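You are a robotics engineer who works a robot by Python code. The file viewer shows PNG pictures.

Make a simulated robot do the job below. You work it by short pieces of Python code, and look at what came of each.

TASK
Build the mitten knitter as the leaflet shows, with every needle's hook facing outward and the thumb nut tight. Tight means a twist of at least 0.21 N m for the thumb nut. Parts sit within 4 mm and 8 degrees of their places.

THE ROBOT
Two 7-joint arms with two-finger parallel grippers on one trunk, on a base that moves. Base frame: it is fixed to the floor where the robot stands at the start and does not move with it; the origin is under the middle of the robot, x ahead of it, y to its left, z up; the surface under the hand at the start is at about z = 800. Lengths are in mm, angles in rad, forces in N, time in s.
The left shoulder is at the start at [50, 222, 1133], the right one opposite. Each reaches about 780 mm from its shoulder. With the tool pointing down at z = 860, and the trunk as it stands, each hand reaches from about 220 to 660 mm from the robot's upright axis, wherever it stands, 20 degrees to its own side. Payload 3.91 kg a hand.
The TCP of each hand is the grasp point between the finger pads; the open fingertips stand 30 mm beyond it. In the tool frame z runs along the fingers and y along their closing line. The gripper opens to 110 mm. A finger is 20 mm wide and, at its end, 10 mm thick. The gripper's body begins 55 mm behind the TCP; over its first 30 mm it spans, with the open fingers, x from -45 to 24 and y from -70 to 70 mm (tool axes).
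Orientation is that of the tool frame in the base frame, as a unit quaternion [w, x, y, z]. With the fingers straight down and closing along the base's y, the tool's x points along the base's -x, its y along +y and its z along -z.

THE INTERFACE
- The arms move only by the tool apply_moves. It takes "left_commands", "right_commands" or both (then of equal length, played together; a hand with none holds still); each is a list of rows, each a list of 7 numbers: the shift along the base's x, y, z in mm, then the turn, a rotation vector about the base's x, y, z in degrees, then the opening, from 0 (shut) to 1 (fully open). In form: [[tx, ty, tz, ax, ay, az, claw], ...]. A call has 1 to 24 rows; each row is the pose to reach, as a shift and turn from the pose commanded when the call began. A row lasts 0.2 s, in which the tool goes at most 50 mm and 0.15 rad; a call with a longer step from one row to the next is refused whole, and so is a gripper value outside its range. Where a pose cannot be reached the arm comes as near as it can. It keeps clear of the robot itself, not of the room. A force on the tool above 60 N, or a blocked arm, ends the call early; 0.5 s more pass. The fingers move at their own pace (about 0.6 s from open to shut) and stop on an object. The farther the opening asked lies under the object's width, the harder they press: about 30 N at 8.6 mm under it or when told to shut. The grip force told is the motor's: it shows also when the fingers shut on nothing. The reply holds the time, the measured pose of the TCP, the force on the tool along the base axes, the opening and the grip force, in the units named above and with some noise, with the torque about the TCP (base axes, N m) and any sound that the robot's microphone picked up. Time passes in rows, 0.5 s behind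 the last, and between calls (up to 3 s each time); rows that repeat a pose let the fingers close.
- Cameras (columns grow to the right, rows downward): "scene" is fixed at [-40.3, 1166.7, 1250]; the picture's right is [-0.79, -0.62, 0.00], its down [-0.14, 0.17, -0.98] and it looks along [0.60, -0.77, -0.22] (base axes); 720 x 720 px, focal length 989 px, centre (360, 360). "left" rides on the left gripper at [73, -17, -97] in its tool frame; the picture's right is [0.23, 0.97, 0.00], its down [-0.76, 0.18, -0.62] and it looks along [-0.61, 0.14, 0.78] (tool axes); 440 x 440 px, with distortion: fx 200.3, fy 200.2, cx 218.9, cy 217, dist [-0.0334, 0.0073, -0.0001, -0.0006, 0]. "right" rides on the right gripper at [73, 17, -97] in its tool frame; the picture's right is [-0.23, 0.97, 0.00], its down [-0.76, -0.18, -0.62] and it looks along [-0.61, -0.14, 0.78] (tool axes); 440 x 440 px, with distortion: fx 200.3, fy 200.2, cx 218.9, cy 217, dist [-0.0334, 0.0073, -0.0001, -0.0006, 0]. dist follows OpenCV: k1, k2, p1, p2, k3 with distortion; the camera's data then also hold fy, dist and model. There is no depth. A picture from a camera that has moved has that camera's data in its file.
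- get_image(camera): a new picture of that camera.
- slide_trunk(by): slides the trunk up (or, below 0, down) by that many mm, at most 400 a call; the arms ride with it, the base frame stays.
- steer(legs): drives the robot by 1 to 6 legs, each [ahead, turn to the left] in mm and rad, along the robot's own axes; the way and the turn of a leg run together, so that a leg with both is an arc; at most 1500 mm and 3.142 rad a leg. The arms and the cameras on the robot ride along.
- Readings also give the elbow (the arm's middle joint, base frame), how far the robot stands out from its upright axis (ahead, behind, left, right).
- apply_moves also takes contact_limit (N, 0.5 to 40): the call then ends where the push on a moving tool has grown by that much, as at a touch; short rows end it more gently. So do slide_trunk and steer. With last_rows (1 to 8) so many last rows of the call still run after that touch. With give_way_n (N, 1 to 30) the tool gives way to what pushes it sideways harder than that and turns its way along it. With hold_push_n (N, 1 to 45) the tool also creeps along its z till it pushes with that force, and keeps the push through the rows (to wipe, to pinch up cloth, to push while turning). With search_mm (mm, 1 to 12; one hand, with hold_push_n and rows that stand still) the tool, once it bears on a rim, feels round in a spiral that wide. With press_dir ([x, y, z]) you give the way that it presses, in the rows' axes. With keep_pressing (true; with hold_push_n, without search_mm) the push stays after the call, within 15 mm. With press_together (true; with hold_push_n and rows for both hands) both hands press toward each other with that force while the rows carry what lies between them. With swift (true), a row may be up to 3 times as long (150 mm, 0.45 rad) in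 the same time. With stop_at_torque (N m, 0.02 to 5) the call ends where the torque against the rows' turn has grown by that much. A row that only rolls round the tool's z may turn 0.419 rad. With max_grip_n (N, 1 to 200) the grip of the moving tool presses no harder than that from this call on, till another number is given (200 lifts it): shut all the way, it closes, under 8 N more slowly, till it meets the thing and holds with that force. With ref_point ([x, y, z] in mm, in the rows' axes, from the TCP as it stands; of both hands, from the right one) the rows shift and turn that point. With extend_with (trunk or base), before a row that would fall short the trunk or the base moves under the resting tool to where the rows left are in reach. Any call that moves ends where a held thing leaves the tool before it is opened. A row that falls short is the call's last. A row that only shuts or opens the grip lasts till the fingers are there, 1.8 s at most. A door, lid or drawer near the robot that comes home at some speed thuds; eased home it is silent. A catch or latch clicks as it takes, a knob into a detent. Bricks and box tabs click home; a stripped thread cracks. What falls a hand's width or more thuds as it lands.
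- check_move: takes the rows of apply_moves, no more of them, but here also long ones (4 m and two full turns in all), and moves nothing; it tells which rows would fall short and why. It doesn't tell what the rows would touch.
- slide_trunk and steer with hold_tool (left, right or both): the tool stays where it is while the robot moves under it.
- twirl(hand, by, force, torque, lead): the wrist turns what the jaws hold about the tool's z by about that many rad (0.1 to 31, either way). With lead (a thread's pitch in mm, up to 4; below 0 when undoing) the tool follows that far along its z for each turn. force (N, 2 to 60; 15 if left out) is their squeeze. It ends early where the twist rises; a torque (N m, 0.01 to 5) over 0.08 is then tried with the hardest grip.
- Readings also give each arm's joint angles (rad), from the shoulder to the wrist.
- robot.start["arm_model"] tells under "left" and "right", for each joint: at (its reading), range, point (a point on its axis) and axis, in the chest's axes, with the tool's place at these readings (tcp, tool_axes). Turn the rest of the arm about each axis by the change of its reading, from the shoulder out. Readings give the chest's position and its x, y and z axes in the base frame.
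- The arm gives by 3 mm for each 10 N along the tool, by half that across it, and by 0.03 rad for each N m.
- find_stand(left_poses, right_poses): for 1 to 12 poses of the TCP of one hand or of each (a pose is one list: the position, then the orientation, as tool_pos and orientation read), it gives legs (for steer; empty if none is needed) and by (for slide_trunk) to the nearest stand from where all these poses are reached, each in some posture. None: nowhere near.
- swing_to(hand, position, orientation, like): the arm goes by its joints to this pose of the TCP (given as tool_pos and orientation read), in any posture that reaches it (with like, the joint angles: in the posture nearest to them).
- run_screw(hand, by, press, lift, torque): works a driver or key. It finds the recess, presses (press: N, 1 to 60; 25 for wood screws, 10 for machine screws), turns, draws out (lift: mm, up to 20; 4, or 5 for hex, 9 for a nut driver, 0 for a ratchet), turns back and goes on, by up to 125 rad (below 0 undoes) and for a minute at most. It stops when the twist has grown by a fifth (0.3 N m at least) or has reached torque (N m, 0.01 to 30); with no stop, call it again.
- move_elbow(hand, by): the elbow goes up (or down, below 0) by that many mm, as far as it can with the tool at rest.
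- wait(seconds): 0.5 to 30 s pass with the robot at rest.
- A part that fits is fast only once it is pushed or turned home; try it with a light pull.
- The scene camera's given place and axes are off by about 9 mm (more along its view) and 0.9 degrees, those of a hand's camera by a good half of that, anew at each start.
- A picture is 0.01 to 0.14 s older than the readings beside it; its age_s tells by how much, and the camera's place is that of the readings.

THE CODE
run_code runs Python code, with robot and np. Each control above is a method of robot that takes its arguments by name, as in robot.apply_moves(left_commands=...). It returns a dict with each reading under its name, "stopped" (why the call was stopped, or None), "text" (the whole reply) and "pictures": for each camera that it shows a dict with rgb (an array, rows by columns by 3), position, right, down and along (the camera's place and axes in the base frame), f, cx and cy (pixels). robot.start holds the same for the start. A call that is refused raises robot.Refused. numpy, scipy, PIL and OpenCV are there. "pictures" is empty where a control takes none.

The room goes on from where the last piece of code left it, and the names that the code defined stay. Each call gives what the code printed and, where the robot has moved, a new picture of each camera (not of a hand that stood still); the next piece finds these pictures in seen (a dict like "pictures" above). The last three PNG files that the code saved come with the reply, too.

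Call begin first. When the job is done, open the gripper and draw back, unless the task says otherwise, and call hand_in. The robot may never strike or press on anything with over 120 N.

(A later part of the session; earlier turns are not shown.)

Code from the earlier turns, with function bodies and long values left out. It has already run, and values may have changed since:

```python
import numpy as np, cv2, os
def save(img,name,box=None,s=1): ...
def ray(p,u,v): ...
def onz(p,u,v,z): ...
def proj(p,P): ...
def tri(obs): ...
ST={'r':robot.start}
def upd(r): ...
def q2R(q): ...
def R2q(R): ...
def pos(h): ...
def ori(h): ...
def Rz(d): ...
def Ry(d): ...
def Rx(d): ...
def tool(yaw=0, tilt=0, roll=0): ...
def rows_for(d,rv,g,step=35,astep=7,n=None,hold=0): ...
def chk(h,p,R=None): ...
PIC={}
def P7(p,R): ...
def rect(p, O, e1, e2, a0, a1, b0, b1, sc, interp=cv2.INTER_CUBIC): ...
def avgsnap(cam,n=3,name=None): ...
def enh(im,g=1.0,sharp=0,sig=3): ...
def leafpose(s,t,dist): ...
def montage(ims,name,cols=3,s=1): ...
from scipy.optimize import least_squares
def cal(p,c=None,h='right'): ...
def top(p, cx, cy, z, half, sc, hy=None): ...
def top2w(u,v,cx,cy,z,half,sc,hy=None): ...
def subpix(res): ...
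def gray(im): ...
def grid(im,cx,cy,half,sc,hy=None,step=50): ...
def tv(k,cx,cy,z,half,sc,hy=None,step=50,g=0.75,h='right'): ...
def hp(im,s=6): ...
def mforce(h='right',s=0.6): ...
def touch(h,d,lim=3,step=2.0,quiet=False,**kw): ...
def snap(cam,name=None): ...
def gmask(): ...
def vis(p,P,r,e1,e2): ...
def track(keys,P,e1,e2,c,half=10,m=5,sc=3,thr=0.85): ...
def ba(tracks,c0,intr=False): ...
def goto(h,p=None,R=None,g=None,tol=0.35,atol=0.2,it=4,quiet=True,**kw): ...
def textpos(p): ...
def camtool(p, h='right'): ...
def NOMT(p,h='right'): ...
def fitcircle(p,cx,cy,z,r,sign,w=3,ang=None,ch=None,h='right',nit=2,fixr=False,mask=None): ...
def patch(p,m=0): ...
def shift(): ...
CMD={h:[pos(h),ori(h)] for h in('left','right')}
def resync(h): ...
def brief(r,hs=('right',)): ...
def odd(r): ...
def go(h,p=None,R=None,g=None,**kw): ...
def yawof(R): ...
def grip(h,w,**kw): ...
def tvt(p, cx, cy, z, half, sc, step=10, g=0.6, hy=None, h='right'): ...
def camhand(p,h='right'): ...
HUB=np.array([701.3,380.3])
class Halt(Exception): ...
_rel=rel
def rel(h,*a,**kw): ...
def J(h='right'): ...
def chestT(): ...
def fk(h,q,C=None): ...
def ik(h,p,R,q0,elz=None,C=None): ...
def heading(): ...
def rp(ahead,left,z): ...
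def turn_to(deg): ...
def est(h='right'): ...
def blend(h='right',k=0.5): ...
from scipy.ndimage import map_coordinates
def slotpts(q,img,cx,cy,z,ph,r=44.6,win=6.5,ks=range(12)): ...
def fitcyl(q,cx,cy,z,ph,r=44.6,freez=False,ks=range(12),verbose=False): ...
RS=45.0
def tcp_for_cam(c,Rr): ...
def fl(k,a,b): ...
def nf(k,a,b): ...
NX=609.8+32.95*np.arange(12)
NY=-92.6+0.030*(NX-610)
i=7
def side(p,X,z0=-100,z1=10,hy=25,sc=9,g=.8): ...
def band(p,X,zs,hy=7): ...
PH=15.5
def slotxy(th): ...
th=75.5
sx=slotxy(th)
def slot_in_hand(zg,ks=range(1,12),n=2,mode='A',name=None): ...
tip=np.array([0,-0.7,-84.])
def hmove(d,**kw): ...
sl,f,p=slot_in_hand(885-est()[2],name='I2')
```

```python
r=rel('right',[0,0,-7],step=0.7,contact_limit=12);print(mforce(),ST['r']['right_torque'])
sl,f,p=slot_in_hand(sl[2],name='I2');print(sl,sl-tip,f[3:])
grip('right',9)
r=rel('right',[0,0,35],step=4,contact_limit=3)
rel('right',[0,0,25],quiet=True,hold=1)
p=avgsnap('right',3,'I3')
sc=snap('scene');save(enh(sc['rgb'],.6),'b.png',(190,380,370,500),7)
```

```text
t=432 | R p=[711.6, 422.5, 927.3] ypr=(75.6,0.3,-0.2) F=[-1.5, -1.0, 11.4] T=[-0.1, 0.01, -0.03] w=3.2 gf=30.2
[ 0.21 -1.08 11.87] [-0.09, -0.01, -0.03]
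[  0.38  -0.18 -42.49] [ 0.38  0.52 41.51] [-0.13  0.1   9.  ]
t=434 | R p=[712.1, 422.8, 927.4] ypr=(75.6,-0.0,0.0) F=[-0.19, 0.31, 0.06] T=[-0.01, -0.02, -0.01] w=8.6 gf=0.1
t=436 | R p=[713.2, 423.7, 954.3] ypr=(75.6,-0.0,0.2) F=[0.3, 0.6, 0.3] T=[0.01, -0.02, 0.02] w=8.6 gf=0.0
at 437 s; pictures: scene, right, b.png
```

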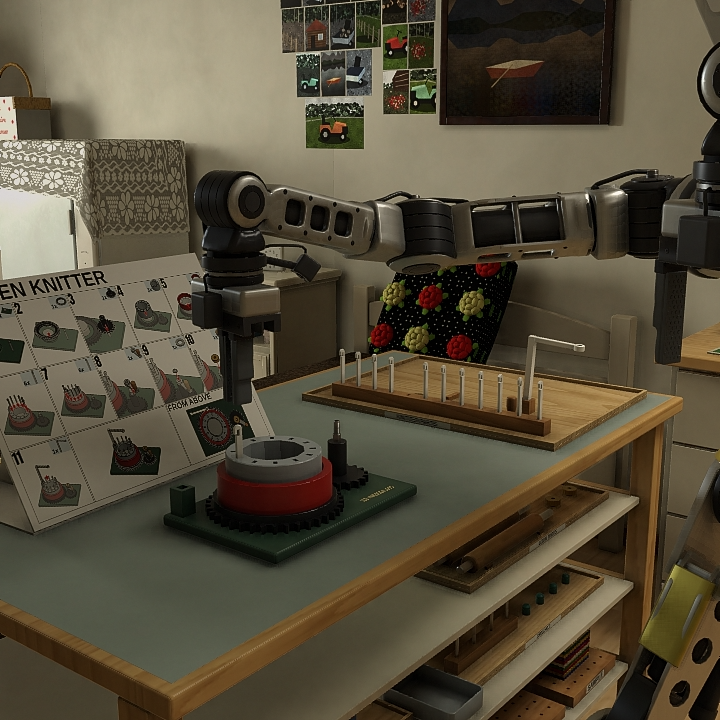

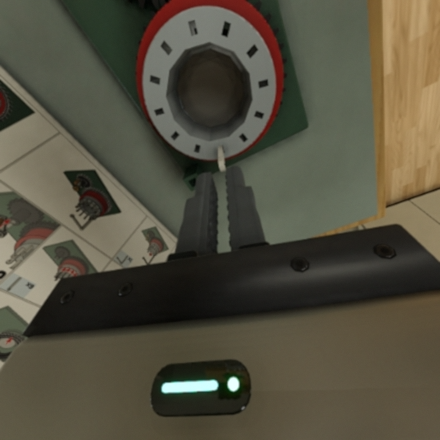

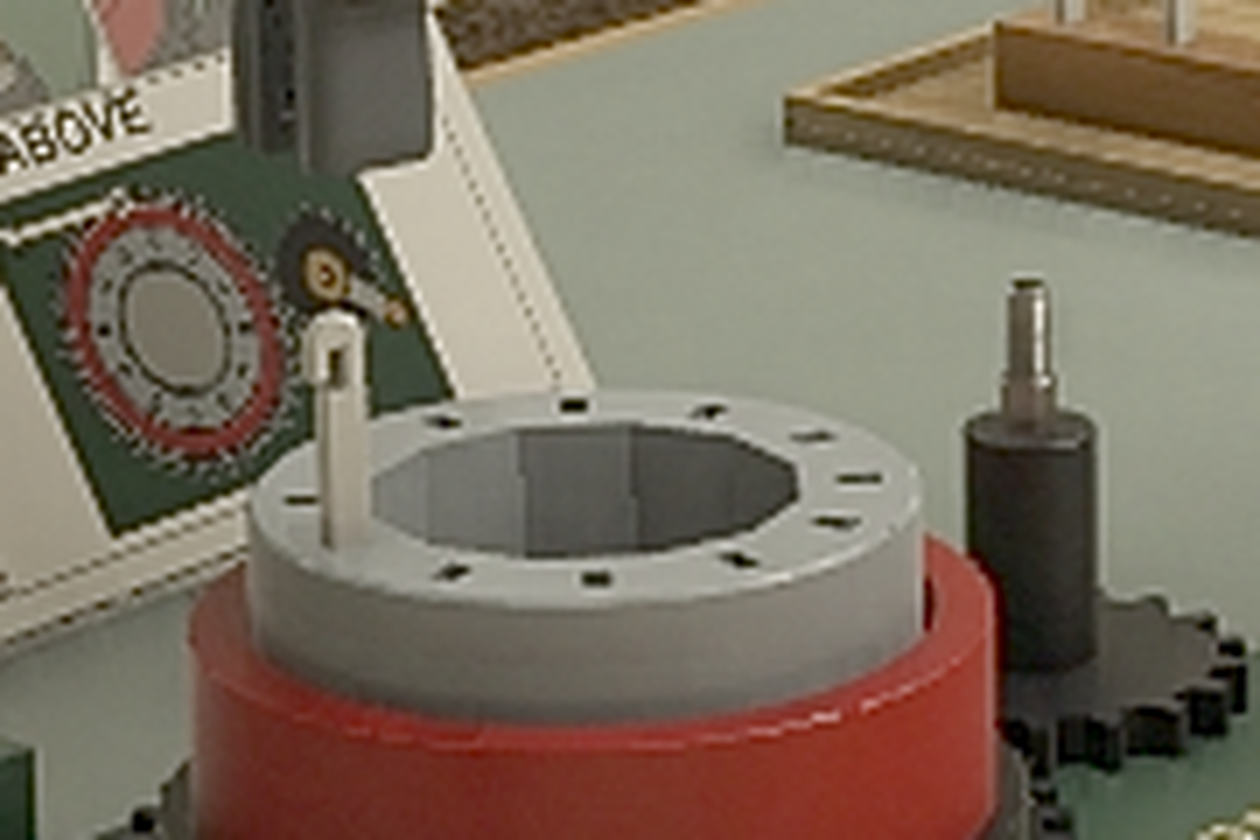

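```python
from scipy.ndimage import gaussian_filter1d
AP=[34.8,54.8]
def edgefit(q,x0,fitr=False,w0=2.5):
    img=np.asarray(q['rgb'],np.float32)[...,1:].mean(2);x=np.array(x0,float);ap=list(AP)
    loc=[];nrm=[];typ=[]
    for k in range(12):
        t=np.radians(30*k);er=np.array([np.cos(t),np.sin(t)]);et=np.array([-er[1],er[0]])
        for s_ in(-6.5,-4.5,-2,0,2,4.5,6.5): loc.append(et*s_);nrm.append(er);typ.append(0)
    for a in np.radians(np.arange(0,360,4)): loc.append(np.zeros(2));nrm.append([np.cos(a),np.sin(a)]);typ.append(1)
    loc,nrm,typ=np.array(loc),np.array(nrm),np.array(typ)
    def model(x,ap):
        c,s_=np.cos(np.radians(x[3])),np.sin(np.radians(x[3]));M=np.array([[c,-s_],[s_,c]])
        return (loc+nrm*np.array(ap)[typ][:,None])@M.T+x[:2],nrm@M.T
    for it,w in enumerate((w0,1.8,1.5)):
        C,N=model(x,ap);rr=np.arange(-w-1,w+1.01,.1)
        P=np.concatenate([C[:,None]+N[:,None]*rr[None,:,None],np.full((len(C),len(rr),1),x[2])],2)
        uv=proj(q,P.reshape(-1,3)).reshape(len(C),len(rr),2)
        ok=(uv.min((1,2))>1)&(uv.max((1,2))<438)
        pr=map_coordinates(img,[uv[...,1],uv[...,0]],order=3,mode='nearest')
        g=gaussian_filter1d(pr,3,axis=1,order=1,mode='nearest')*np.where(typ==0,1,-1)[:,None]
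        j=g[:,10:-10].argmax(1)+10;ar=np.arange(len(C))
        face=np.where(typ==0,pr[:,-1],pr[:,0]);lvl=np.median(face[ok])
        ok&=(j>10)&(j<len(rr)-11)&(g[ar,j]>0.006*lvl)&(abs(face/lvl-1)<0.2)&(pr.max(1)<1.25*lvl)
        W=P[ar,j][ok];o=q['position']
        def f(y):
            Wp=o+(W-o)*((y[2]-o[2])/(W[:,2]-o[2]))[:,None]
            C2,N2=model(y,y[4:6] if fitr else ap)
            e=((Wp[:,:2]-C2[ok])*N2[ok]).sum(1)
            return np.r_[e,(y[:4]-x0)*20] if fitr else e
        s=least_squares(f,np.r_[x,ap] if fitr else x,loss='cauchy',f_scale=.15)
        x=s.x[:4]
        if fitr: ap=list(s.x[4:6])
    return np.r_[x,np.median(abs(s.fun)),ok.sum(),ap]
for k,zg in(('I0',-90),('I1',-78),('I3',-95)):
    ch=camhand(PIC[k]);f=fitcyl(ch,-45,0,zg,0,r=RS,freez=True,ks=range(1,12));e=edgefit(ch,f[:4],True);print(k,f,e)
    if k=='I0':AP=list(e[6:8])
for k,zg in(('I0',-90),('I1',-78),('I2',-42),('I3',-95)):
    ch=camhand(PIC[k]);f=fitcyl(ch,-45,0,zg,0,r=RS,freez=True,ks=range(1,12));print(k,edgefit(ch,np.array([-45,0,zg,0.]),w0=3.5)[:6]-np.r_[f[:4],0,0])
def tipZ(p):
    q=camhand(p);yc=band(p,-3.5,np.arange(-76,-55))[0];zs=np.arange(-97,-72,.1);img=np.asarray(p['rgb'],np.float32).sum(2)
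    def prof(ys):
        P=np.array([[-3.5,y,z] for y in ys for z in zs]);uv=proj(q,P);return map_coordinates(img,[uv[:,1],uv[:,0]],order=3).reshape(len(ys),-1).mean(0)
    g=prof(yc+np.array([-1.3,-.8,-.3,.2]))-prof(yc+np.array([-6,-5,5,6]))
    d=gaussian_filter1d(g,8,order=1,mode='nearest');return yc,zs[d.argmax()]
print(tipZ(PIC['N6']),tipZ(PIC['I0']))
```

```text
I0 [-46.76  -1.71 -90.05  -0.05   0.13  11.  ] [-46.76  -1.71 -90.05  -0.05   0.1  162.    34.86  54.85]
I1 [-45.34   0.09 -78.41  -0.12   0.16  11.  ] [-45.34   0.09 -78.41  -0.12   0.1  161.    34.84  54.74]
I3 [-44.53   0.68 -95.07  -0.23   0.09  11.  ] [-44.53   0.68 -95.07  -0.23   0.1  168.    34.84  54.86]
I0 [ -0.03   0.05   0.01   0.22   0.1  162.  ]
I1 [  0.03   0.03  -0.21   0.05   0.1  161.  ]
I2 [ -0.02   0.02  -0.02  -0.05   0.09 134.  ]
I3 [ -0.05   0.01  -0.09  -0.06   0.1  167.  ]
(np.float64(-2.4868995751603507e-14), np.float64(-83.90000000000074)) (np.float64(0.1499999999999746), np.float64(-83.60000000000076))
at 437 s; pictures: none, as the robot has not moved
```

```python
HEAD_I=[5,10,15,20,25,28,32,35,38,40,42,45]
ZC=1022
def carry(z=ZC):
    if CMD['right'][0][2]<z-5: go('right',np.r_[CMD['right'][0][:2],z],quiet=True)
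    want=heading()+15;cur=yawof(CMD['right'][1])
    go('right',rp(480,-170,z),tool(want,0),quiet=True,astep=8)
def guard():
    q=ST['r']['right_joint angles']
    if q[1]>1.5 or q[0]<0.7: J();raise Halt('shoulder posture')
def pick(i):
    carry();turn_to(HEAD_I[i])
    go('right',[NX[i],NY[i],985],tool(91.7,0),g=16/110,quiet=True,hold=1);blend(k=.7);guard()
    go('right',[NX[i],NY[i],927],hold=1,step=15,quiet=True);blend(k=.5)
    p=avgsnap('right',2,'pk%d'%i);y,w=band(p,-3.5,np.arange(-80,-55))
    if not(4<w<7.5 and abs(y)<4): raise Halt('needle not where expected %.1f %.1f'%(y,w))
    r=rel('right',Rz(91.7).apply([0,y*.6,0])+[0,0,889.5-CMD['right'][0][2]],step=4,contact_limit=3,quiet=True)
    if r['stopped']: raise Halt('touch on the way down')
    for it in range(3):
        y,w=band(avgsnap('right',1),-3.5,np.arange(-55,-45))
        if abs(y)<0.8: break
        hmove([0,y*.8,0],quiet=True,hold=1)
    zp=est()[2]
    r=grip('right',0,quiet=True);zp=(zp+est()[2])/2;F=r['right_mean force']
    if not 2<r['right_gripper_width']<4.5: raise Halt('width %.1f'%r['right_gripper_width'])
    r=rel('right',[0,0,28],step=2.5,contact_limit=8,quiet=True)
    if r['stopped']: raise Halt('needle sticks')
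    print('picked',i,'yoff %.2f'%y,'z %.1f'%zp,'F',F,'w',r['right_gripper_width'])
    return zp-805.6
def slot_e(zg,th,name=None,g0=(-45,0)):
    p=avgsnap('right',2,name);ch=camhand(p);ph0=(th-yawof(ori('right'))+180)%360-180
    f=edgefit(ch,np.array([g0[0],g0[1],zg,ph0]),w0=3.5)
    if f[5]<50 or f[4]>0.25: raise Halt('bad fit %s'%f)
    a=np.radians((f[3]+ph0)/2)
    return np.array([f[0]+RS*np.cos(a),f[1]+RS*np.sin(a),f[2]]),f
def bring(th,L):
    carry();turn_to(64)
    p=avgsnap('right',3,'tip');yc,za=tipZ(p)
    tip=np.array([-68.6+65.1*(96.4+L)/(96.4-za)+3.3,yc-0.45,-L]);print('tip',tip,'Zapp %.1f'%za)
    if abs(tip[0])>3.5 or abs(tip[1])>1.5: raise Halt('tip odd')
    sx=np.r_[slotxy(th),0]-Rz(th).apply([tip[0],tip[1],0])
    c=chk('right',[sx[0],sx[1],ZC],tool(th,0))
    if 'every' not in c: raise Halt(c)
    go('right',[sx[0],sx[1],ZC],tool(th,0),quiet=True,hold=1,astep=8);blend(k=.7)
    r=go('right',[sx[0],sx[1],885+L+6],step=4,contact_limit=3,quiet=True)
    if r['stopped']: raise Halt('touch on the way down')
    return tip
def insert(th,tip):
    sl,f=slot_e(885-est()[2],th);e=sl-tip;print(' first',e)
    if np.hypot(*e[:2])>4: raise Halt('far off')
    hmove([e[0],e[1],e[2]+2.3],step=2,quiet=True,hold=1)
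    ok=False
    for tr,bias in enumerate([(0,0),(0,0),(.6,0),(-.6,0),(0,.4),(0,-.4),(1.1,0),(-1.1,0)]):
        for it in range(6):
            sl,f=slot_e(tip[2]-2,th);e=sl-tip+np.r_[bias,0]
            if np.hypot(*e[:2])<0.45: break
            hmove([e[0]*.7,e[1]*.7,0 if e[2]<-1 else 1],quiet=True,hold=1)
        r=_rel('right',[0,0,e[2]-6.5],step=0.7,contact_limit=2.5,quiet=True)
        sl,f=slot_e(885-est()[2],th);e2=sl-tip;print(' try',tr,'its',it,'before',e,'after',e2,'F',r['right_wrist_force'])
        if e2[2]>3: ok=True;break
        rel('right',[0,0,2.5],quiet=True,hold=1)
    if not ok: raise Halt('not in')
    for tr in range(4):
        r=_rel('right',[0,0,-(45-e2[2])],step=2,contact_limit=4+tr,quiet=True)
        sl,f=slot_e(885-est()[2],th);e2=sl-tip;print(' depth',e2,'F',r['right_wrist_force'])
        if e2[2]>39.5: break
        hmove([e2[0]*.7,e2[1]*.7,0],quiet=True,hold=1)
    else: raise Halt('not seated')
    r=grip('right',9,quiet=True)
    r=rel('right',[0,0,34],step=4,contact_limit=3,quiet=True)
    if r['stopped']: raise Halt('caught on the way up')
    go('right',np.r_[CMD['right'][0][:2],ZC],quiet=True);DONE.append(th)
DONE=[75.5]
def showsc(): sc=snap('scene');save(enh(sc['rgb'],.6),'b.png',(190,380,370,500),6)
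L_=pick(11);tip=bring(45.5,L_);insert(45.5,tip);showsc()
```

```text
heading 44.8 [218.6, -0.2, 1136.1] R [680.8, 216.9, 1020.6]
picked 11 yoff -0.05 z 888.2 F [-0.09, -0.17, 0.0] w 3.5
heading 63.8 [217.5, 0.1, 1133.7] R [582.9, 358.3, 1022.5]
tip [ -2.41  -0.85 -82.6 ] Zapp -88.9
 first [-2.86  0.53 -5.81]
 try 0 its 5 before [-0.39  0.3  -2.88] after [-0.44  0.22  5.29] F [-0.2, -0.2, 0.4]
t=475 | R p=[734.4, 413.9, 926.4] ypr=(45.5,0.2,0.1) F=[0.2, 0.4, 0.3] T=[0.0, 0.01, -0.01] w=3.5 gf=29.3 || stopped in row 20 (right hand): the force on the tool changed by as much as was asked; the commanded pose now lies on the row's line, as far along as the tool got
 depth [ 0.38  0.42 41.4 ] F [0.2, 0.4, 0.3]
at 479 s; pictures: scene, right, left, b.png
```

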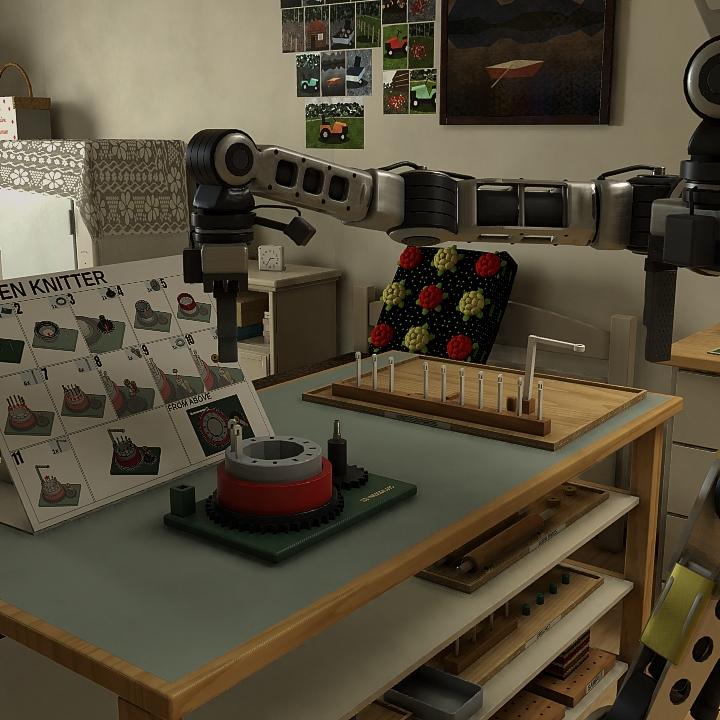

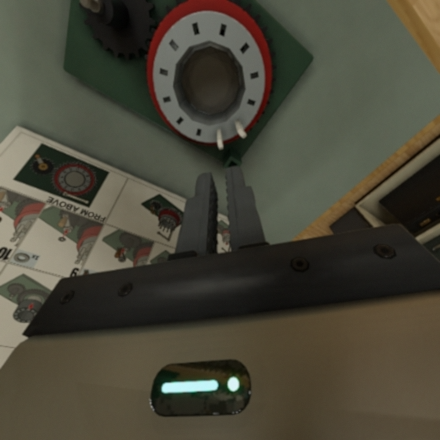

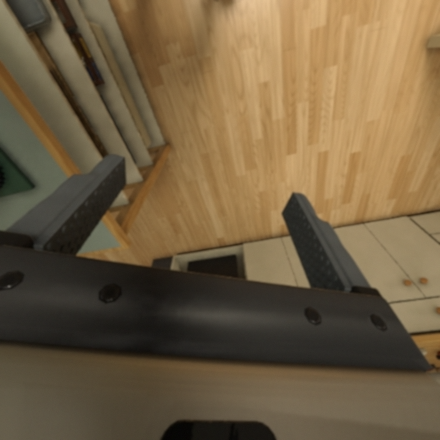

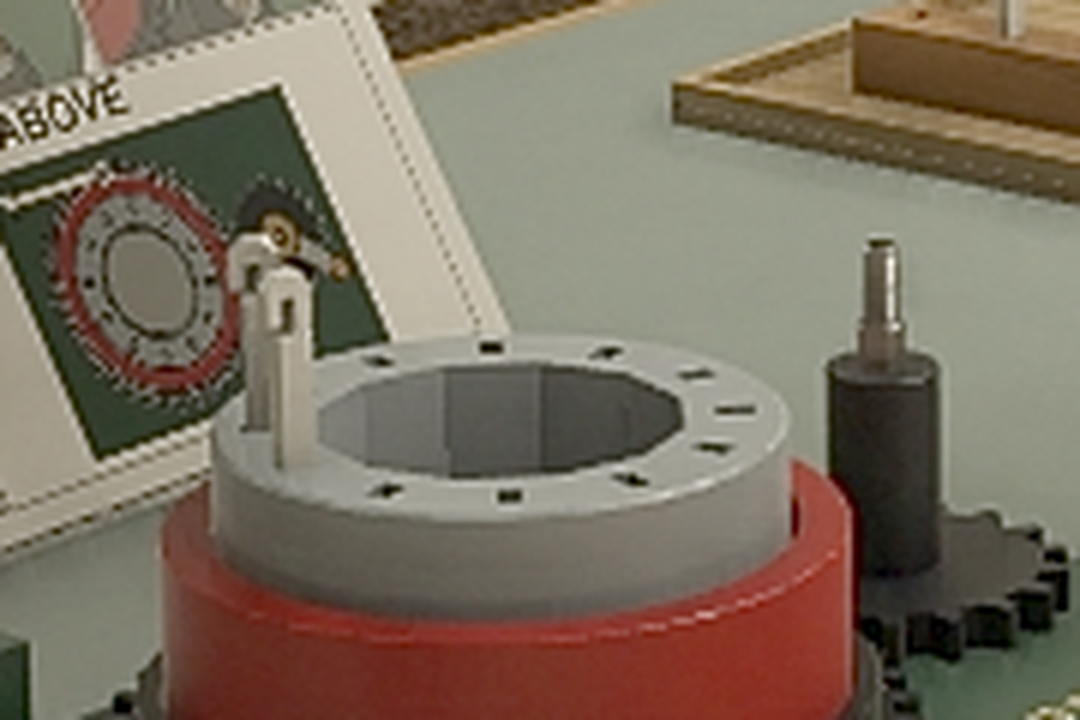

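```python
_bring=bring
def bring(th,L):
    t=_bring(th,L);t[1]+=0.3;return t
for i_,th in((10,15.5),(9,-14.5)):
    L_=pick(i_);tip=bring(th,L_);insert(th,tip)
showsc()
```

```text
heading 42.8 [216.3, 0.0, 1138.4] R [686.7, 199.9, 1018.7]
picked 10 yoff 0.20 z 889.4 F [0.15, 0.21, -0.01] w 3.6
heading 64.3 [216.4, -1.1, 1133.1] R [578.2, 360.7, 1023.4]
tip [ -0.37  -0.45 -83.83] Zapp -84.3
 first [ 1.32 -3.72 -4.96]
 try 0 its 2 before [-0.05  0.21 -1.87] after [-0.64 -0.37  5.5 ] F [0.5, -0.1, 0.3]
t=514 | R p=[745.3, 392.5, 927.7] ypr=(15.7,-0.2,0.1) F=[0.0, -0.1, 0.1] T=[-0.03, 0.0, -0.01] w=3.6 gf=29.6 || stopped in row 20 (right hand): the force on the tool changed by as much as was asked; the commanded pose now lies on the row's line, as far along as the tool got
 depth [-0.46 -0.64 41.79] F [0.0, -0.1, 0.1]
heading 39.1 [215.8, -0.2, 1135.0] R [695.3, 171.5, 1019.2]
picked 9 yoff 0.30 z 891.6 F [0.22, -0.11, 0.19] w 3.4
heading 62.9 [216.2, -0.5, 1135.0] R [588.1, 346.3, 1021.3]
tip [ -0.33  -0.45 -86.04] Zapp -86.4
 first [ 1.74 -1.18 -6.57]
t=547 | R p=[743.8, 368.8, 969.4] ypr=(-14.4,0.1,0.0) F=[0.0, -0.6, 0.9] T=[0.02, 0.0, 0.01] w=3.4 gf=30.5 || stopped in row 5 (right hand): the force on the tool changed by as much as was asked; the commanded pose now lies on the row's line, as far along as the tool got
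 try 0 its 3 before [ 0.23 -0.25 -2.02] after [ 1.13 -0.96  0.76] F [0.0, -0.6, 0.9]
 try 1 its 0 before [ 0.25 -0.11 -1.26] after [-0.07 -0.78  5.77] F [0.2, -1.2, 0.1]
 depth [ 0.05  0.07 42.96] F [0.3, -0.9, 4.1]
at 560 s; pictures: scene, right, left, b.png
```

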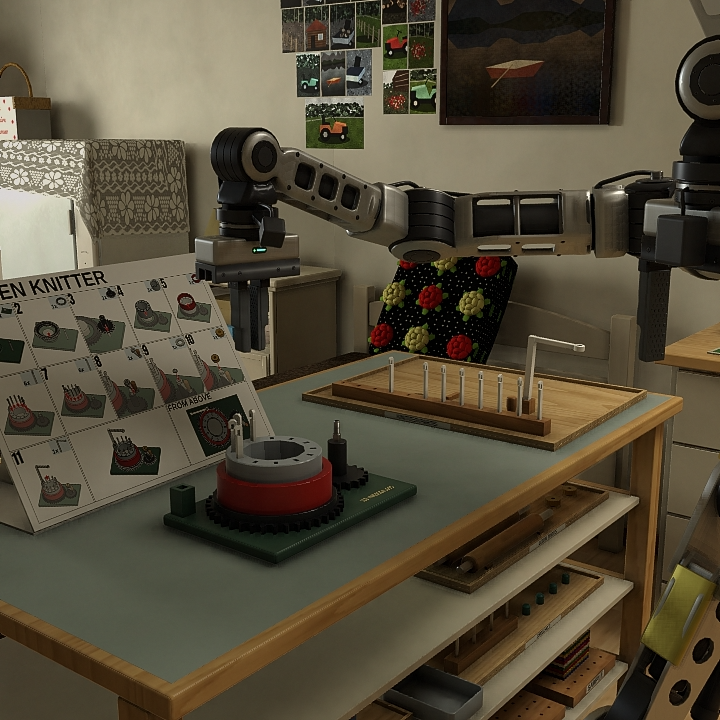

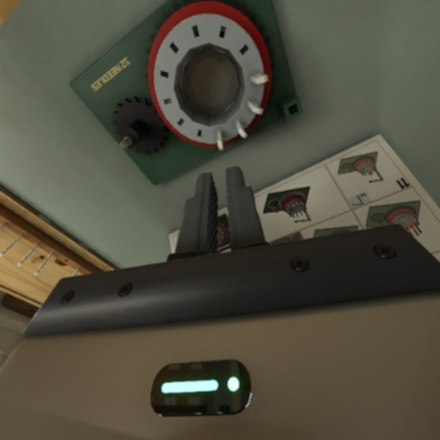

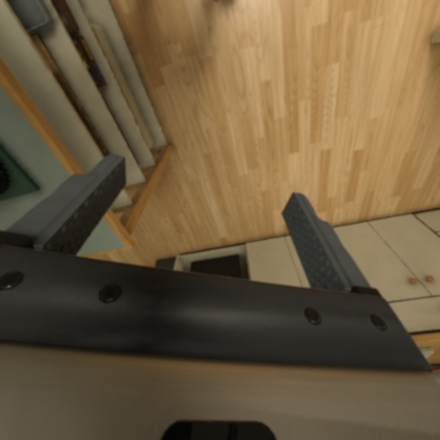

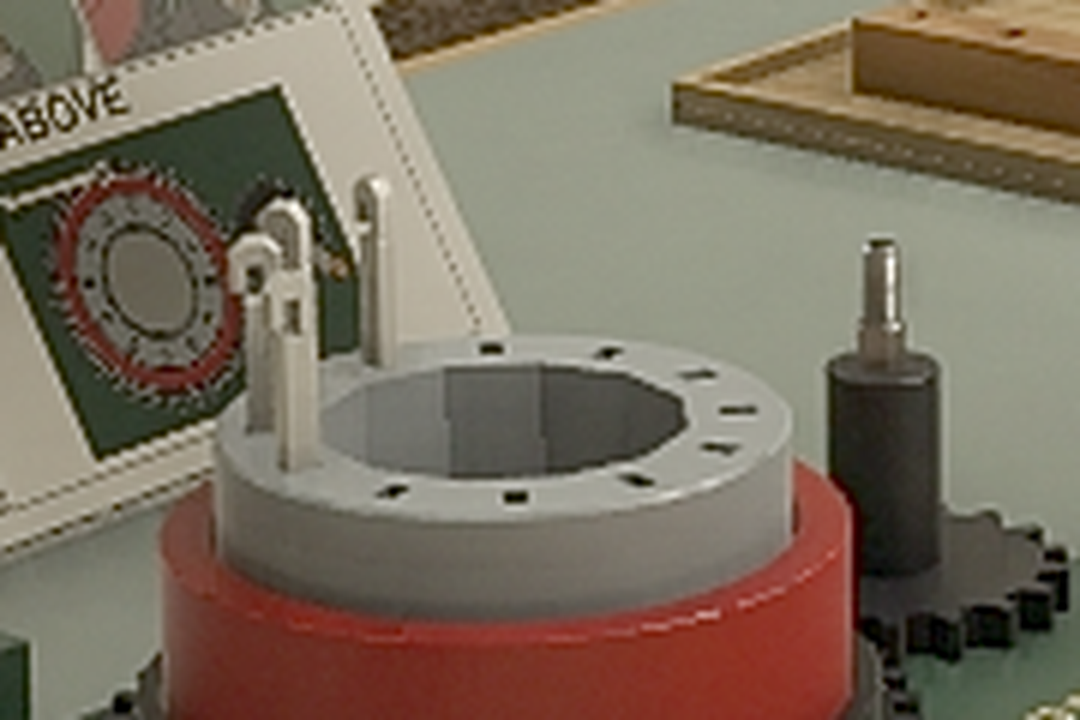

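```python
def cylnow():
    p=avgsnap('right',2);e=edgefit(cal(p),np.array([HUB[0],HUB[1],885,PH]),w0=3.5)
    ks=[k for k in range(12) if all(abs((15.5+30*k-d+180)%360-180)>5 for d in DONE)]
    f=fitcyl(cal(p),*e[:4],r=RS,freez=False,ks=ks) if len(ks)>2 else None
    print('cyl',e[:6],f);return e,f
e,f=cylnow()
def slot_e(zg,th,name=None,g0=(-45,0)):
    p=avgsnap('right',2,name);ch=camhand(p);ph0=(th-yawof(ori('right'))+180)%360-180
    f=edgefit(ch,np.array([g0[0],g0[1],zg,ph0]),w0=3.5)
    if f[5]<50 or f[4]>0.25: raise Halt('bad fit %s'%f)
    a=np.radians(0.75*f[3]+0.25*ph0)
    return np.array([f[0]+RS*np.cos(a),f[1]+RS*np.sin(a),f[2]]),f
def bring(th,L):
    t=_bring(th,L);t[1]+=0.15;return t
for i_,th in((8,-44.5),(6,-74.5)):
    L_=pick(i_);tip=bring(th,L_);insert(th,tip);J()
e,f=cylnow();showsc()
```

```text
cyl [700.91 380.9  885.96  16.05   0.1  155.  ] [700.99 380.81 885.96  15.95   0.08   8.  ]
heading 38.7 [216.7, -0.0, 1136.0] R [699.2, 168.5, 1022.7]
picked 8 yoff -0.85 z 889.9 F [0.14, -0.25, 0.3] w 3.5
heading 64.6 [216.5, 0.2, 1136.0] R [572.5, 360.5, 1023.8]
tip [ -0.16  -0.35 -84.3 ] Zapp -84.2
 first [ 0.66 -2.34 -4.82]
 try 0 its 4 before [-0.04 -0.09 -2.95] after [0.24 0.34 6.57] F [0.6, 0.5, 0.5]
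 depth [-0.32  0.08 41.59] F [-0.2, -0.6, 3.0]
q [1.485, 0.761, -1.141, 1.244, 1.384, -1.897, 2.34] elbow [712.1, 73.3, 1125.2] chest [216.7, 0.1, 1135.5]
heading 31.6 [216.7, -0.0, 1135.5] R [716.4, 107.8, 1021.2]
picked 6 yoff 0.55 z 891.3 F [-0.17, 0.05, 0.17] w 3.4
heading 64.3 [216.6, 0.3, 1136.5] R [577.5, 362.6, 1020.9]
tip [ -2.9   -0.9  -85.72] Zapp -93.6
 first [ 0.62 -1.02 -5.89]
 try 0 its 0 before [ 0.4   0.02 -3.04] after [-0.09  0.26  6.66] F [-0.5, 0.2, -0.1]
t=642 | R p=[715.4, 332.2, 928.5] ypr=(-74.4,-0.0,-0.2) F=[-0.9, -0.2, 1.0] T=[0.03, -0.02, 0.01] w=3.4 gf=30.2 || stopped in row 20 (right hand): the force on the tool changed by as much as was asked; the commanded pose now lies on the row's line, as far along as the tool got
 depth [-0.27  0.78 41.53] F [-0.9, -0.2, 1.0]
q [1.477, 0.794, -1.15, 1.347, 1.426, -1.901, 2.937] elbow [714.9, 62.0, 1125.2] chest [216.8, 0.2, 1136.5]
cyl [699.63 379.1  885.91  16.15   0.1  138.  ] [699.6  379.02 885.91  16.36   0.04   6.  ]
at 646 s; pictures: scene, right, left, b.png
```

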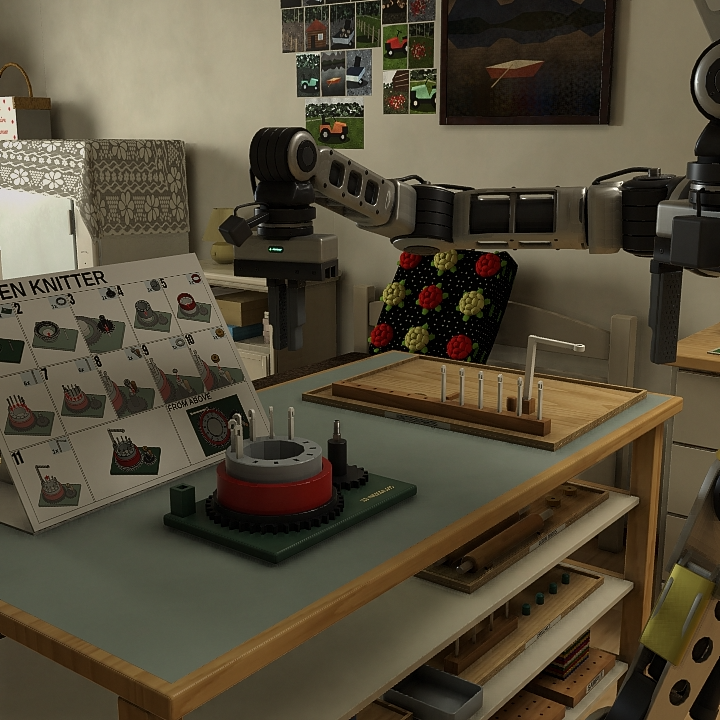

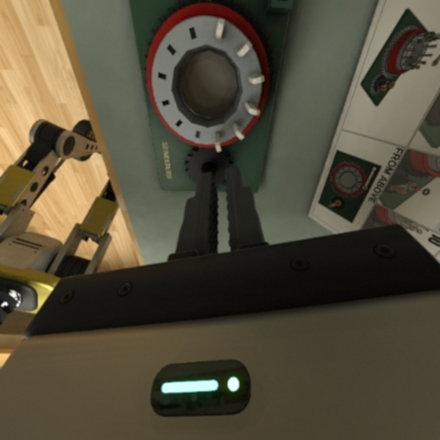

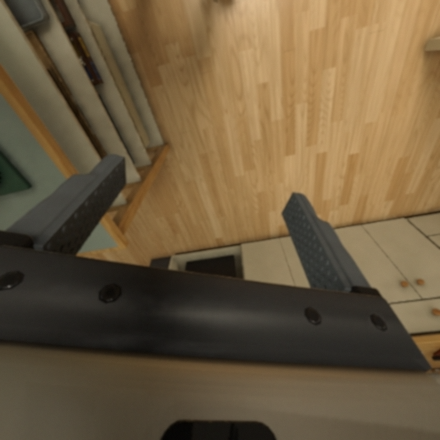

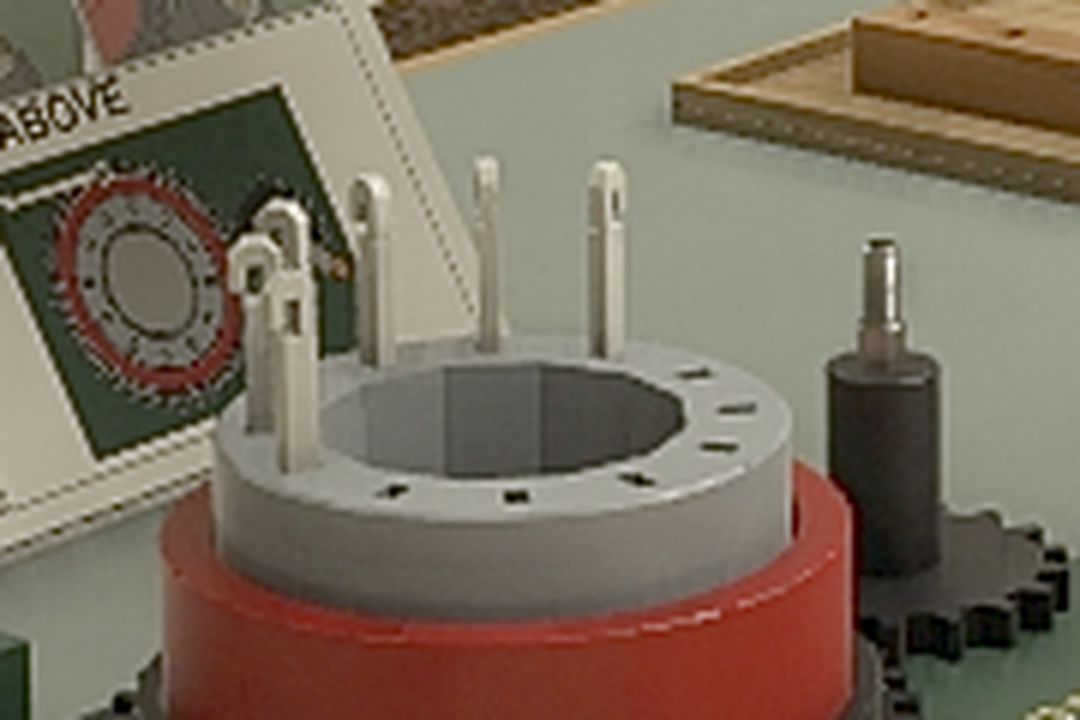

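```python
PH=16.1
save(enh(PIC['pk6']['rgb'][70:190,200:440],.8),'a.png',None,6)
for i_,th in((5,106.1),(4,136.1)):
    L_=pick(i_);tip=bring(th,L_);insert(th,tip);J()
e,f=cylnow();showsc()
save(enh(PIC['pk4']['rgb'][70:190,200:440],.8),'c.png',None,6)
```

```text
heading 28.3 [216.9, 0.4, 1136.4] R [720.6, 78.3, 1023.3]
picked 5 yoff 0.50 z 887.4 F [-0.15, -0.07, -0.23] w 3.4
heading 63.2 [217.3, 0.0, 1136.4] R [586.8, 350.0, 1021.9]
tip [ -0.03  -0.25 -81.78] Zapp -81.3
 first [-0.28 -0.01 -4.34]
 try 0 its 1 before [-0.2   0.28 -1.28] after [ 0.53 -0.45  4.8 ] F [0.8, -0.1, -0.5]
t=680 | R p=[687.7, 423.0, 925.1] ypr=(105.9,0.1,-0.2) F=[0.3, -1.1, 0.0] T=[-0.08, -0.02, 0.04] w=3.4 gf=29.4 || stopped in row 21 (right hand): the force on the tool changed by as much as was asked; the commanded pose now lies on the row's line, as far along as the tool got
 depth [-0.23 -0.13 41.52] F [0.3, -1.1, 0.0]
q [1.576, 0.449, -1.276, 0.922, 1.389, -1.806, -0.295] elbow [663.0, 139.9, 1146.1] chest [218.8, 0.1, 1139.7]
heading 24.7 [218.7, 0.0, 1139.7] R [727.9, 45.8, 1022.6]
picked 4 yoff -0.15 z 892.5 F [0.19, -0.19, 0.32] w 3.0
heading 65.1 [218.9, 0.0, 1139.6] R [574.9, 363.8, 1024.6]
tip [  0.98  -0.1  -86.87] Zapp -83.6
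 first [-0.43  0.2  -3.41]
 try 0 its 5 before [-0.23  0.52 -2.37] after [ 0.26 -0.97  6.56] F [0.4, 1.3, 0.0]
t=720 | R p=[668.0, 410.5, 929.8] ypr=(136.1,0.1,-0.1) F=[-0.4, -0.1, 0.8] T=[-0.01, 0.01, -0.02] w=3.0 gf=30.5 || stopped in row 20 (right hand): the force on the tool changed by as much as was asked; the commanded pose now lies on the row's line, as far along as the tool got
Traceback (most recent call last):
  File "code74", line 5, in <module>
    L_=pick(i_);tip=bring(th,L_);insert(th,tip);J()
                                 ~~~~~~^^^^^^^^
  File "code71", line 65, in insert
    sl,f=slot_e(885-est()[2],th);e2=sl-tip;print(' depth',e2,'F',r['right_wrist_force'])
         ~~~~~~^^^^^^^^^^^^^^^^^
  File "code73", line 11, in slot_e
    if f[5]<50 or f[4]>0.25: raise Halt('bad fit %s'%f)
                             ^^^^^^^^^^^^^^^^^^^^^^^^^^
Halt: bad fit [-44.08  -0.7  -45.32   1.88   0.1   39.    34.86  54.85]
at 720 s; pictures: scene, right, left, a.png
```

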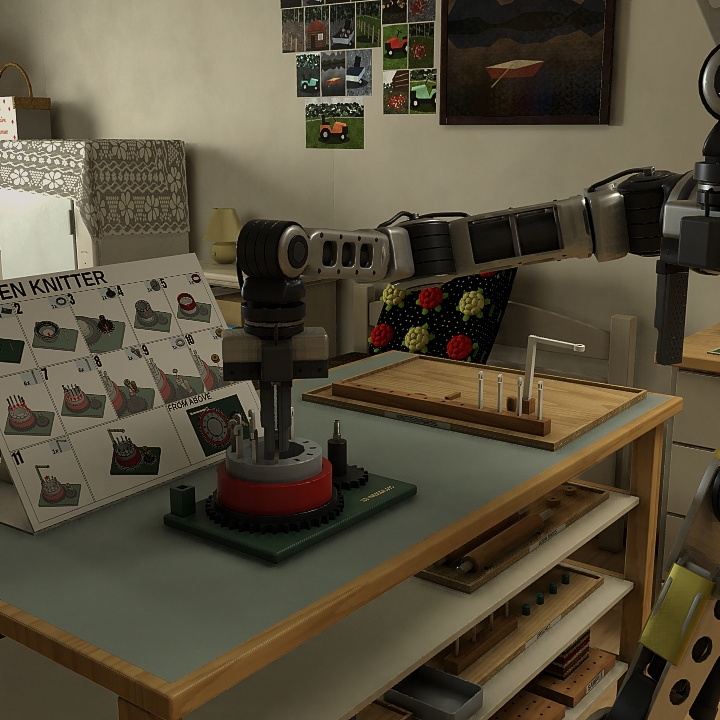

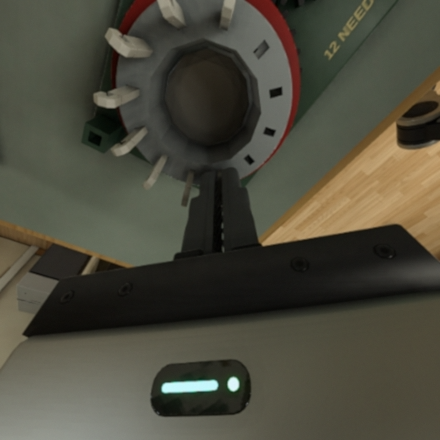

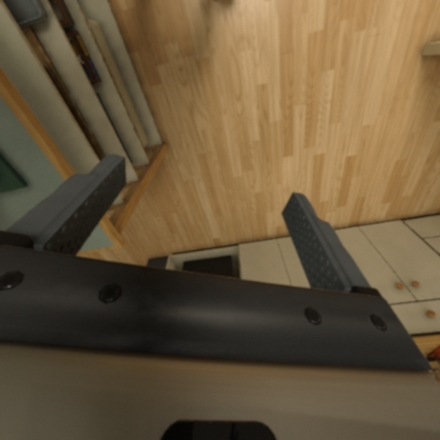

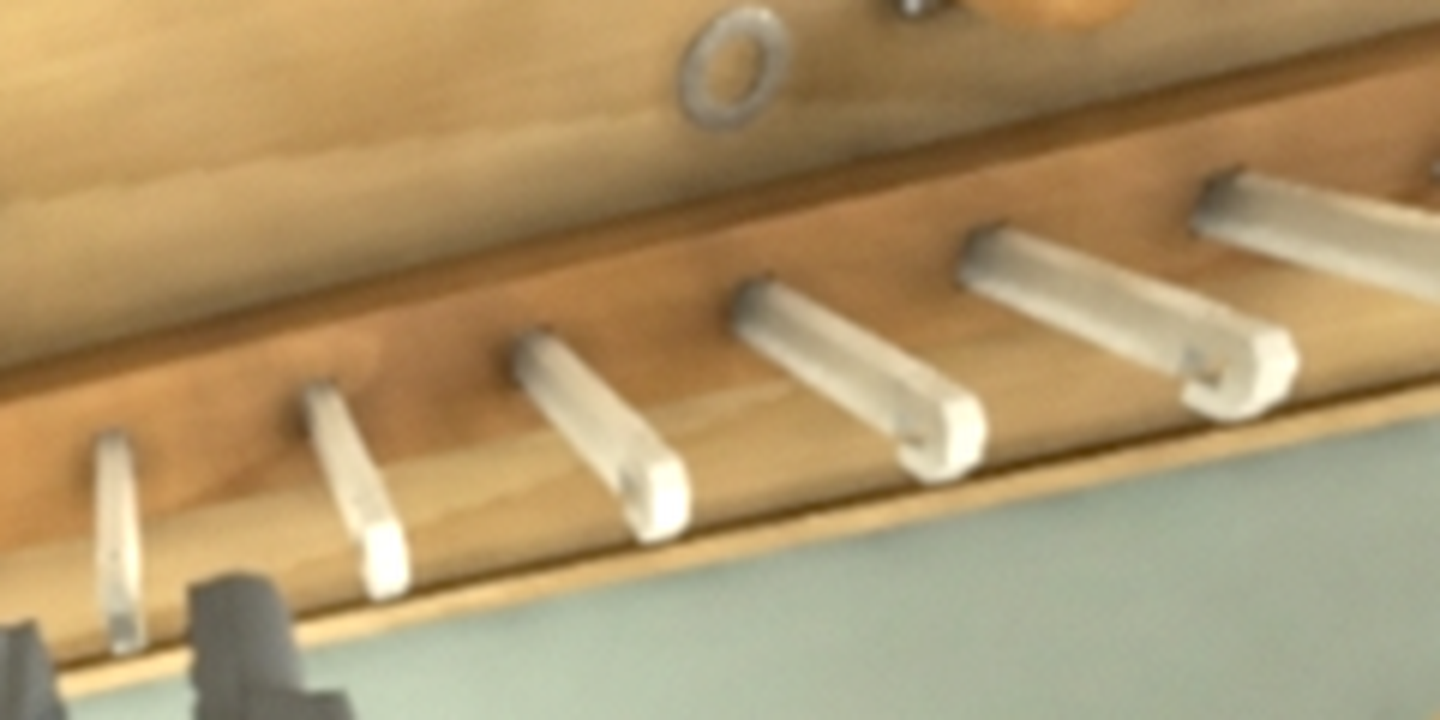

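```python
print('depth',885-(est()[2]+tip[2]))
grip('right',9,quiet=True)
r=rel('right',[0,0,34],step=4,contact_limit=3)
assert not r['stopped']
go('right',np.r_[CMD['right'][0][:2],ZC],quiet=True);DONE.append(136.1)
def edgefit(q,x0,fitr=False,w0=2.5,placed=None):
    img=np.asarray(q['rgb'],np.float32)[...,1:].mean(2);x=np.array(x0,float);ap=list(AP)
    loc=[];nrm=[];typ=[]
    for k in range(12):
        t=np.radians(30*k);er=np.array([np.cos(t),np.sin(t)]);et=np.array([-er[1],er[0]])
        for s_ in(-6.5,-4.5,-2,0,2,4.5,6.5): loc.append(et*s_);nrm.append(er);typ.append(0)
    for a in np.radians(np.arange(0,360,3)): loc.append(np.zeros(2));nrm.append([np.cos(a),np.sin(a)]);typ.append(1)
    loc,nrm,typ=np.array(loc),np.array(nrm),np.array(typ)
    def model(x):
        c,s_=np.cos(np.radians(x[3])),np.sin(np.radians(x[3]));M=np.array([[c,-s_],[s_,c]])
        return (loc+nrm*np.array(ap)[typ][:,None])@M.T+x[:2],nrm@M.T
    for it,w in enumerate((w0,1.8,1.5)):
        mask=np.ones((440,440),np.uint8)
        for k in (placed or []):
            t=np.radians(x[3]+30*k);er=np.array([np.cos(t),np.sin(t),0]);et=np.array([-er[1],er[0],0])
            B=np.array([[x[0],x[1],x[2]+dz]+er*(RS+a)+et*b for dz in(0,40) for a in(-4,6) for b in(-2.5,2.5)])
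            cv2.fillConvexPoly(mask,cv2.convexHull(np.round(proj(q,B)).astype(np.int32)),0)
        C,N=model(x);rr=np.arange(-w-1,w+1.01,.1)
        P=np.concatenate([C[:,None]+N[:,None]*rr[None,:,None],np.full((len(C),len(rr),1),x[2])],2)
        uv=proj(q,P.reshape(-1,3)).reshape(len(C),len(rr),2)
        ok=(uv.min((1,2))>1)&(uv.max((1,2))<438)
        iu=np.clip(np.round(uv).astype(int),0,439);ok&=mask[iu[...,1],iu[...,0]].all(1)
        ok&=~((uv[:,:,1].max(1)>163)&(abs(uv[:,:,0].mean(1)-220)<32))
        pr=map_coordinates(img,[uv[...,1],uv[...,0]],order=3,mode='nearest')
        g=gaussian_filter1d(pr,3,axis=1,order=1,mode='nearest')*np.where(typ==0,1,-1)[:,None]
        j=g[:,10:-10].argmax(1)+10;ar=np.arange(len(C))
        face=np.where(typ==0,pr[:,-1],pr[:,0])
        ok&=(j>10)&(j<len(rr)-11)&(g[ar,j]>0.007*face)&(pr.max(1)<1.25*face)
        W=P[ar,j][ok];o=q['position']
        def f(y):
            Wp=o+(W-o)*((y[2]-o[2])/(W[:,2]-o[2]))[:,None]
            C2,N2=model(y);return ((Wp[:,:2]-C2[ok])*N2[ok]).sum(1)
        s=least_squares(f,x,loss='cauchy',f_scale=.15);x=s.x[:4]
    return np.r_[x,np.median(abs(s.fun)),ok.sum(),(ok&(typ==0)).sum()]
def placedk(ref): return [int(round((d-ref)/30))%12 for d in DONE]
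def slot_e(zg,th,name=None,g0=(-45,0),strict=True):
    p=avgsnap('right',3,name);ch=camhand(p);ph0=(th-yawof(ori('right'))+180)%360-180
    pl=placedk(th);f=edgefit(ch,np.array([g0[0],g0[1],zg,ph0]),w0=3.5,placed=pl+[0])
    if zg<-60 and (f[5]<45 or f[4]>0.25): raise Halt('bad fit %s'%f)
    ph=0.5*f[3]+0.5*ph0
    ks=[k for k in range(1,12) if k not in pl]
    o=slotpts(ch,np.asarray(ch['rgb'],np.float32).mean(2),f[0],f[1],f[2],ph,r=RS,ks=ks)
    if len(o):
        angs=[(np.degrees(np.arctan2(*(onz(ch,*uv,f[2])[:2]-f[:2])[::-1]))-30*k+180)%360-180 for k,uv in o.items()]
        ph=(ph+np.median(angs)*len(angs))/(1+len(angs))
    a=np.radians(ph)
    z=f[2] if zg<-60 else (f[2]+zg)/2 if abs(f[2]-zg)<3 else zg
    return np.array([f[0]+RS*np.cos(a),f[1]+RS*np.sin(a),z]),f
def cylnow():
    p=avgsnap('right',3);e=edgefit(cal(p),np.array([HUB[0],HUB[1],885,PH]),w0=3.5,placed=placedk(PH))
    ks=[k for k in range(12) if k not in placedk(PH)]
    f=fitcyl(cal(p),*e[:4],r=RS,freez=False,ks=ks) if len(ks)>1 else None
    print('cyl',e,f);return e,f
for k,zg in(('I0',-90),('I1',-78),('I2',-42),('I3',-95)):
    ch=camhand(PIC[k]);f=fitcyl(ch,-45,0,zg,0,r=RS,freez=True,ks=range(1,12));print(k,edgefit(ch,np.array([-45,0,zg,0.]),w0=3.5,placed=[0,1,2,3,4,5,6,7,8,9])-np.r_[f[:4],0,0,0])
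e,f=cylnow();showsc()
save(enh(PIC['pk4']['rgb'][70:190,200:440],.8),'c.png',None,6)
```

```text
depth 41.700027730041825
t=722 | R p=[667.6, 409.7, 964.5] ypr=(136.1,0.1,-0.1) F=[0.2, -0.3, -0.6] T=[0.01, -0.05, 0.02] w=8.4 gf=0.0
I0 [ -0.03   0.02  -0.11  -0.05   0.1  159.    84.  ]
I1 [  0.04   0.    -0.2    0.08   0.1  144.    84.  ]
I2 [ -0.04   0.01  -0.05   0.04   0.1  122.    71.  ]
I3 [ -0.04   0.01  -0.12  -0.1    0.1  160.    84.  ]
cyl [700.98 381.17 886.13  17.14   0.11 167.    77.  ] [701.1  381.45 886.13  17.08   0.06   4.  ]
at 723 s; pictures: scene, right, b.png, c.png
```

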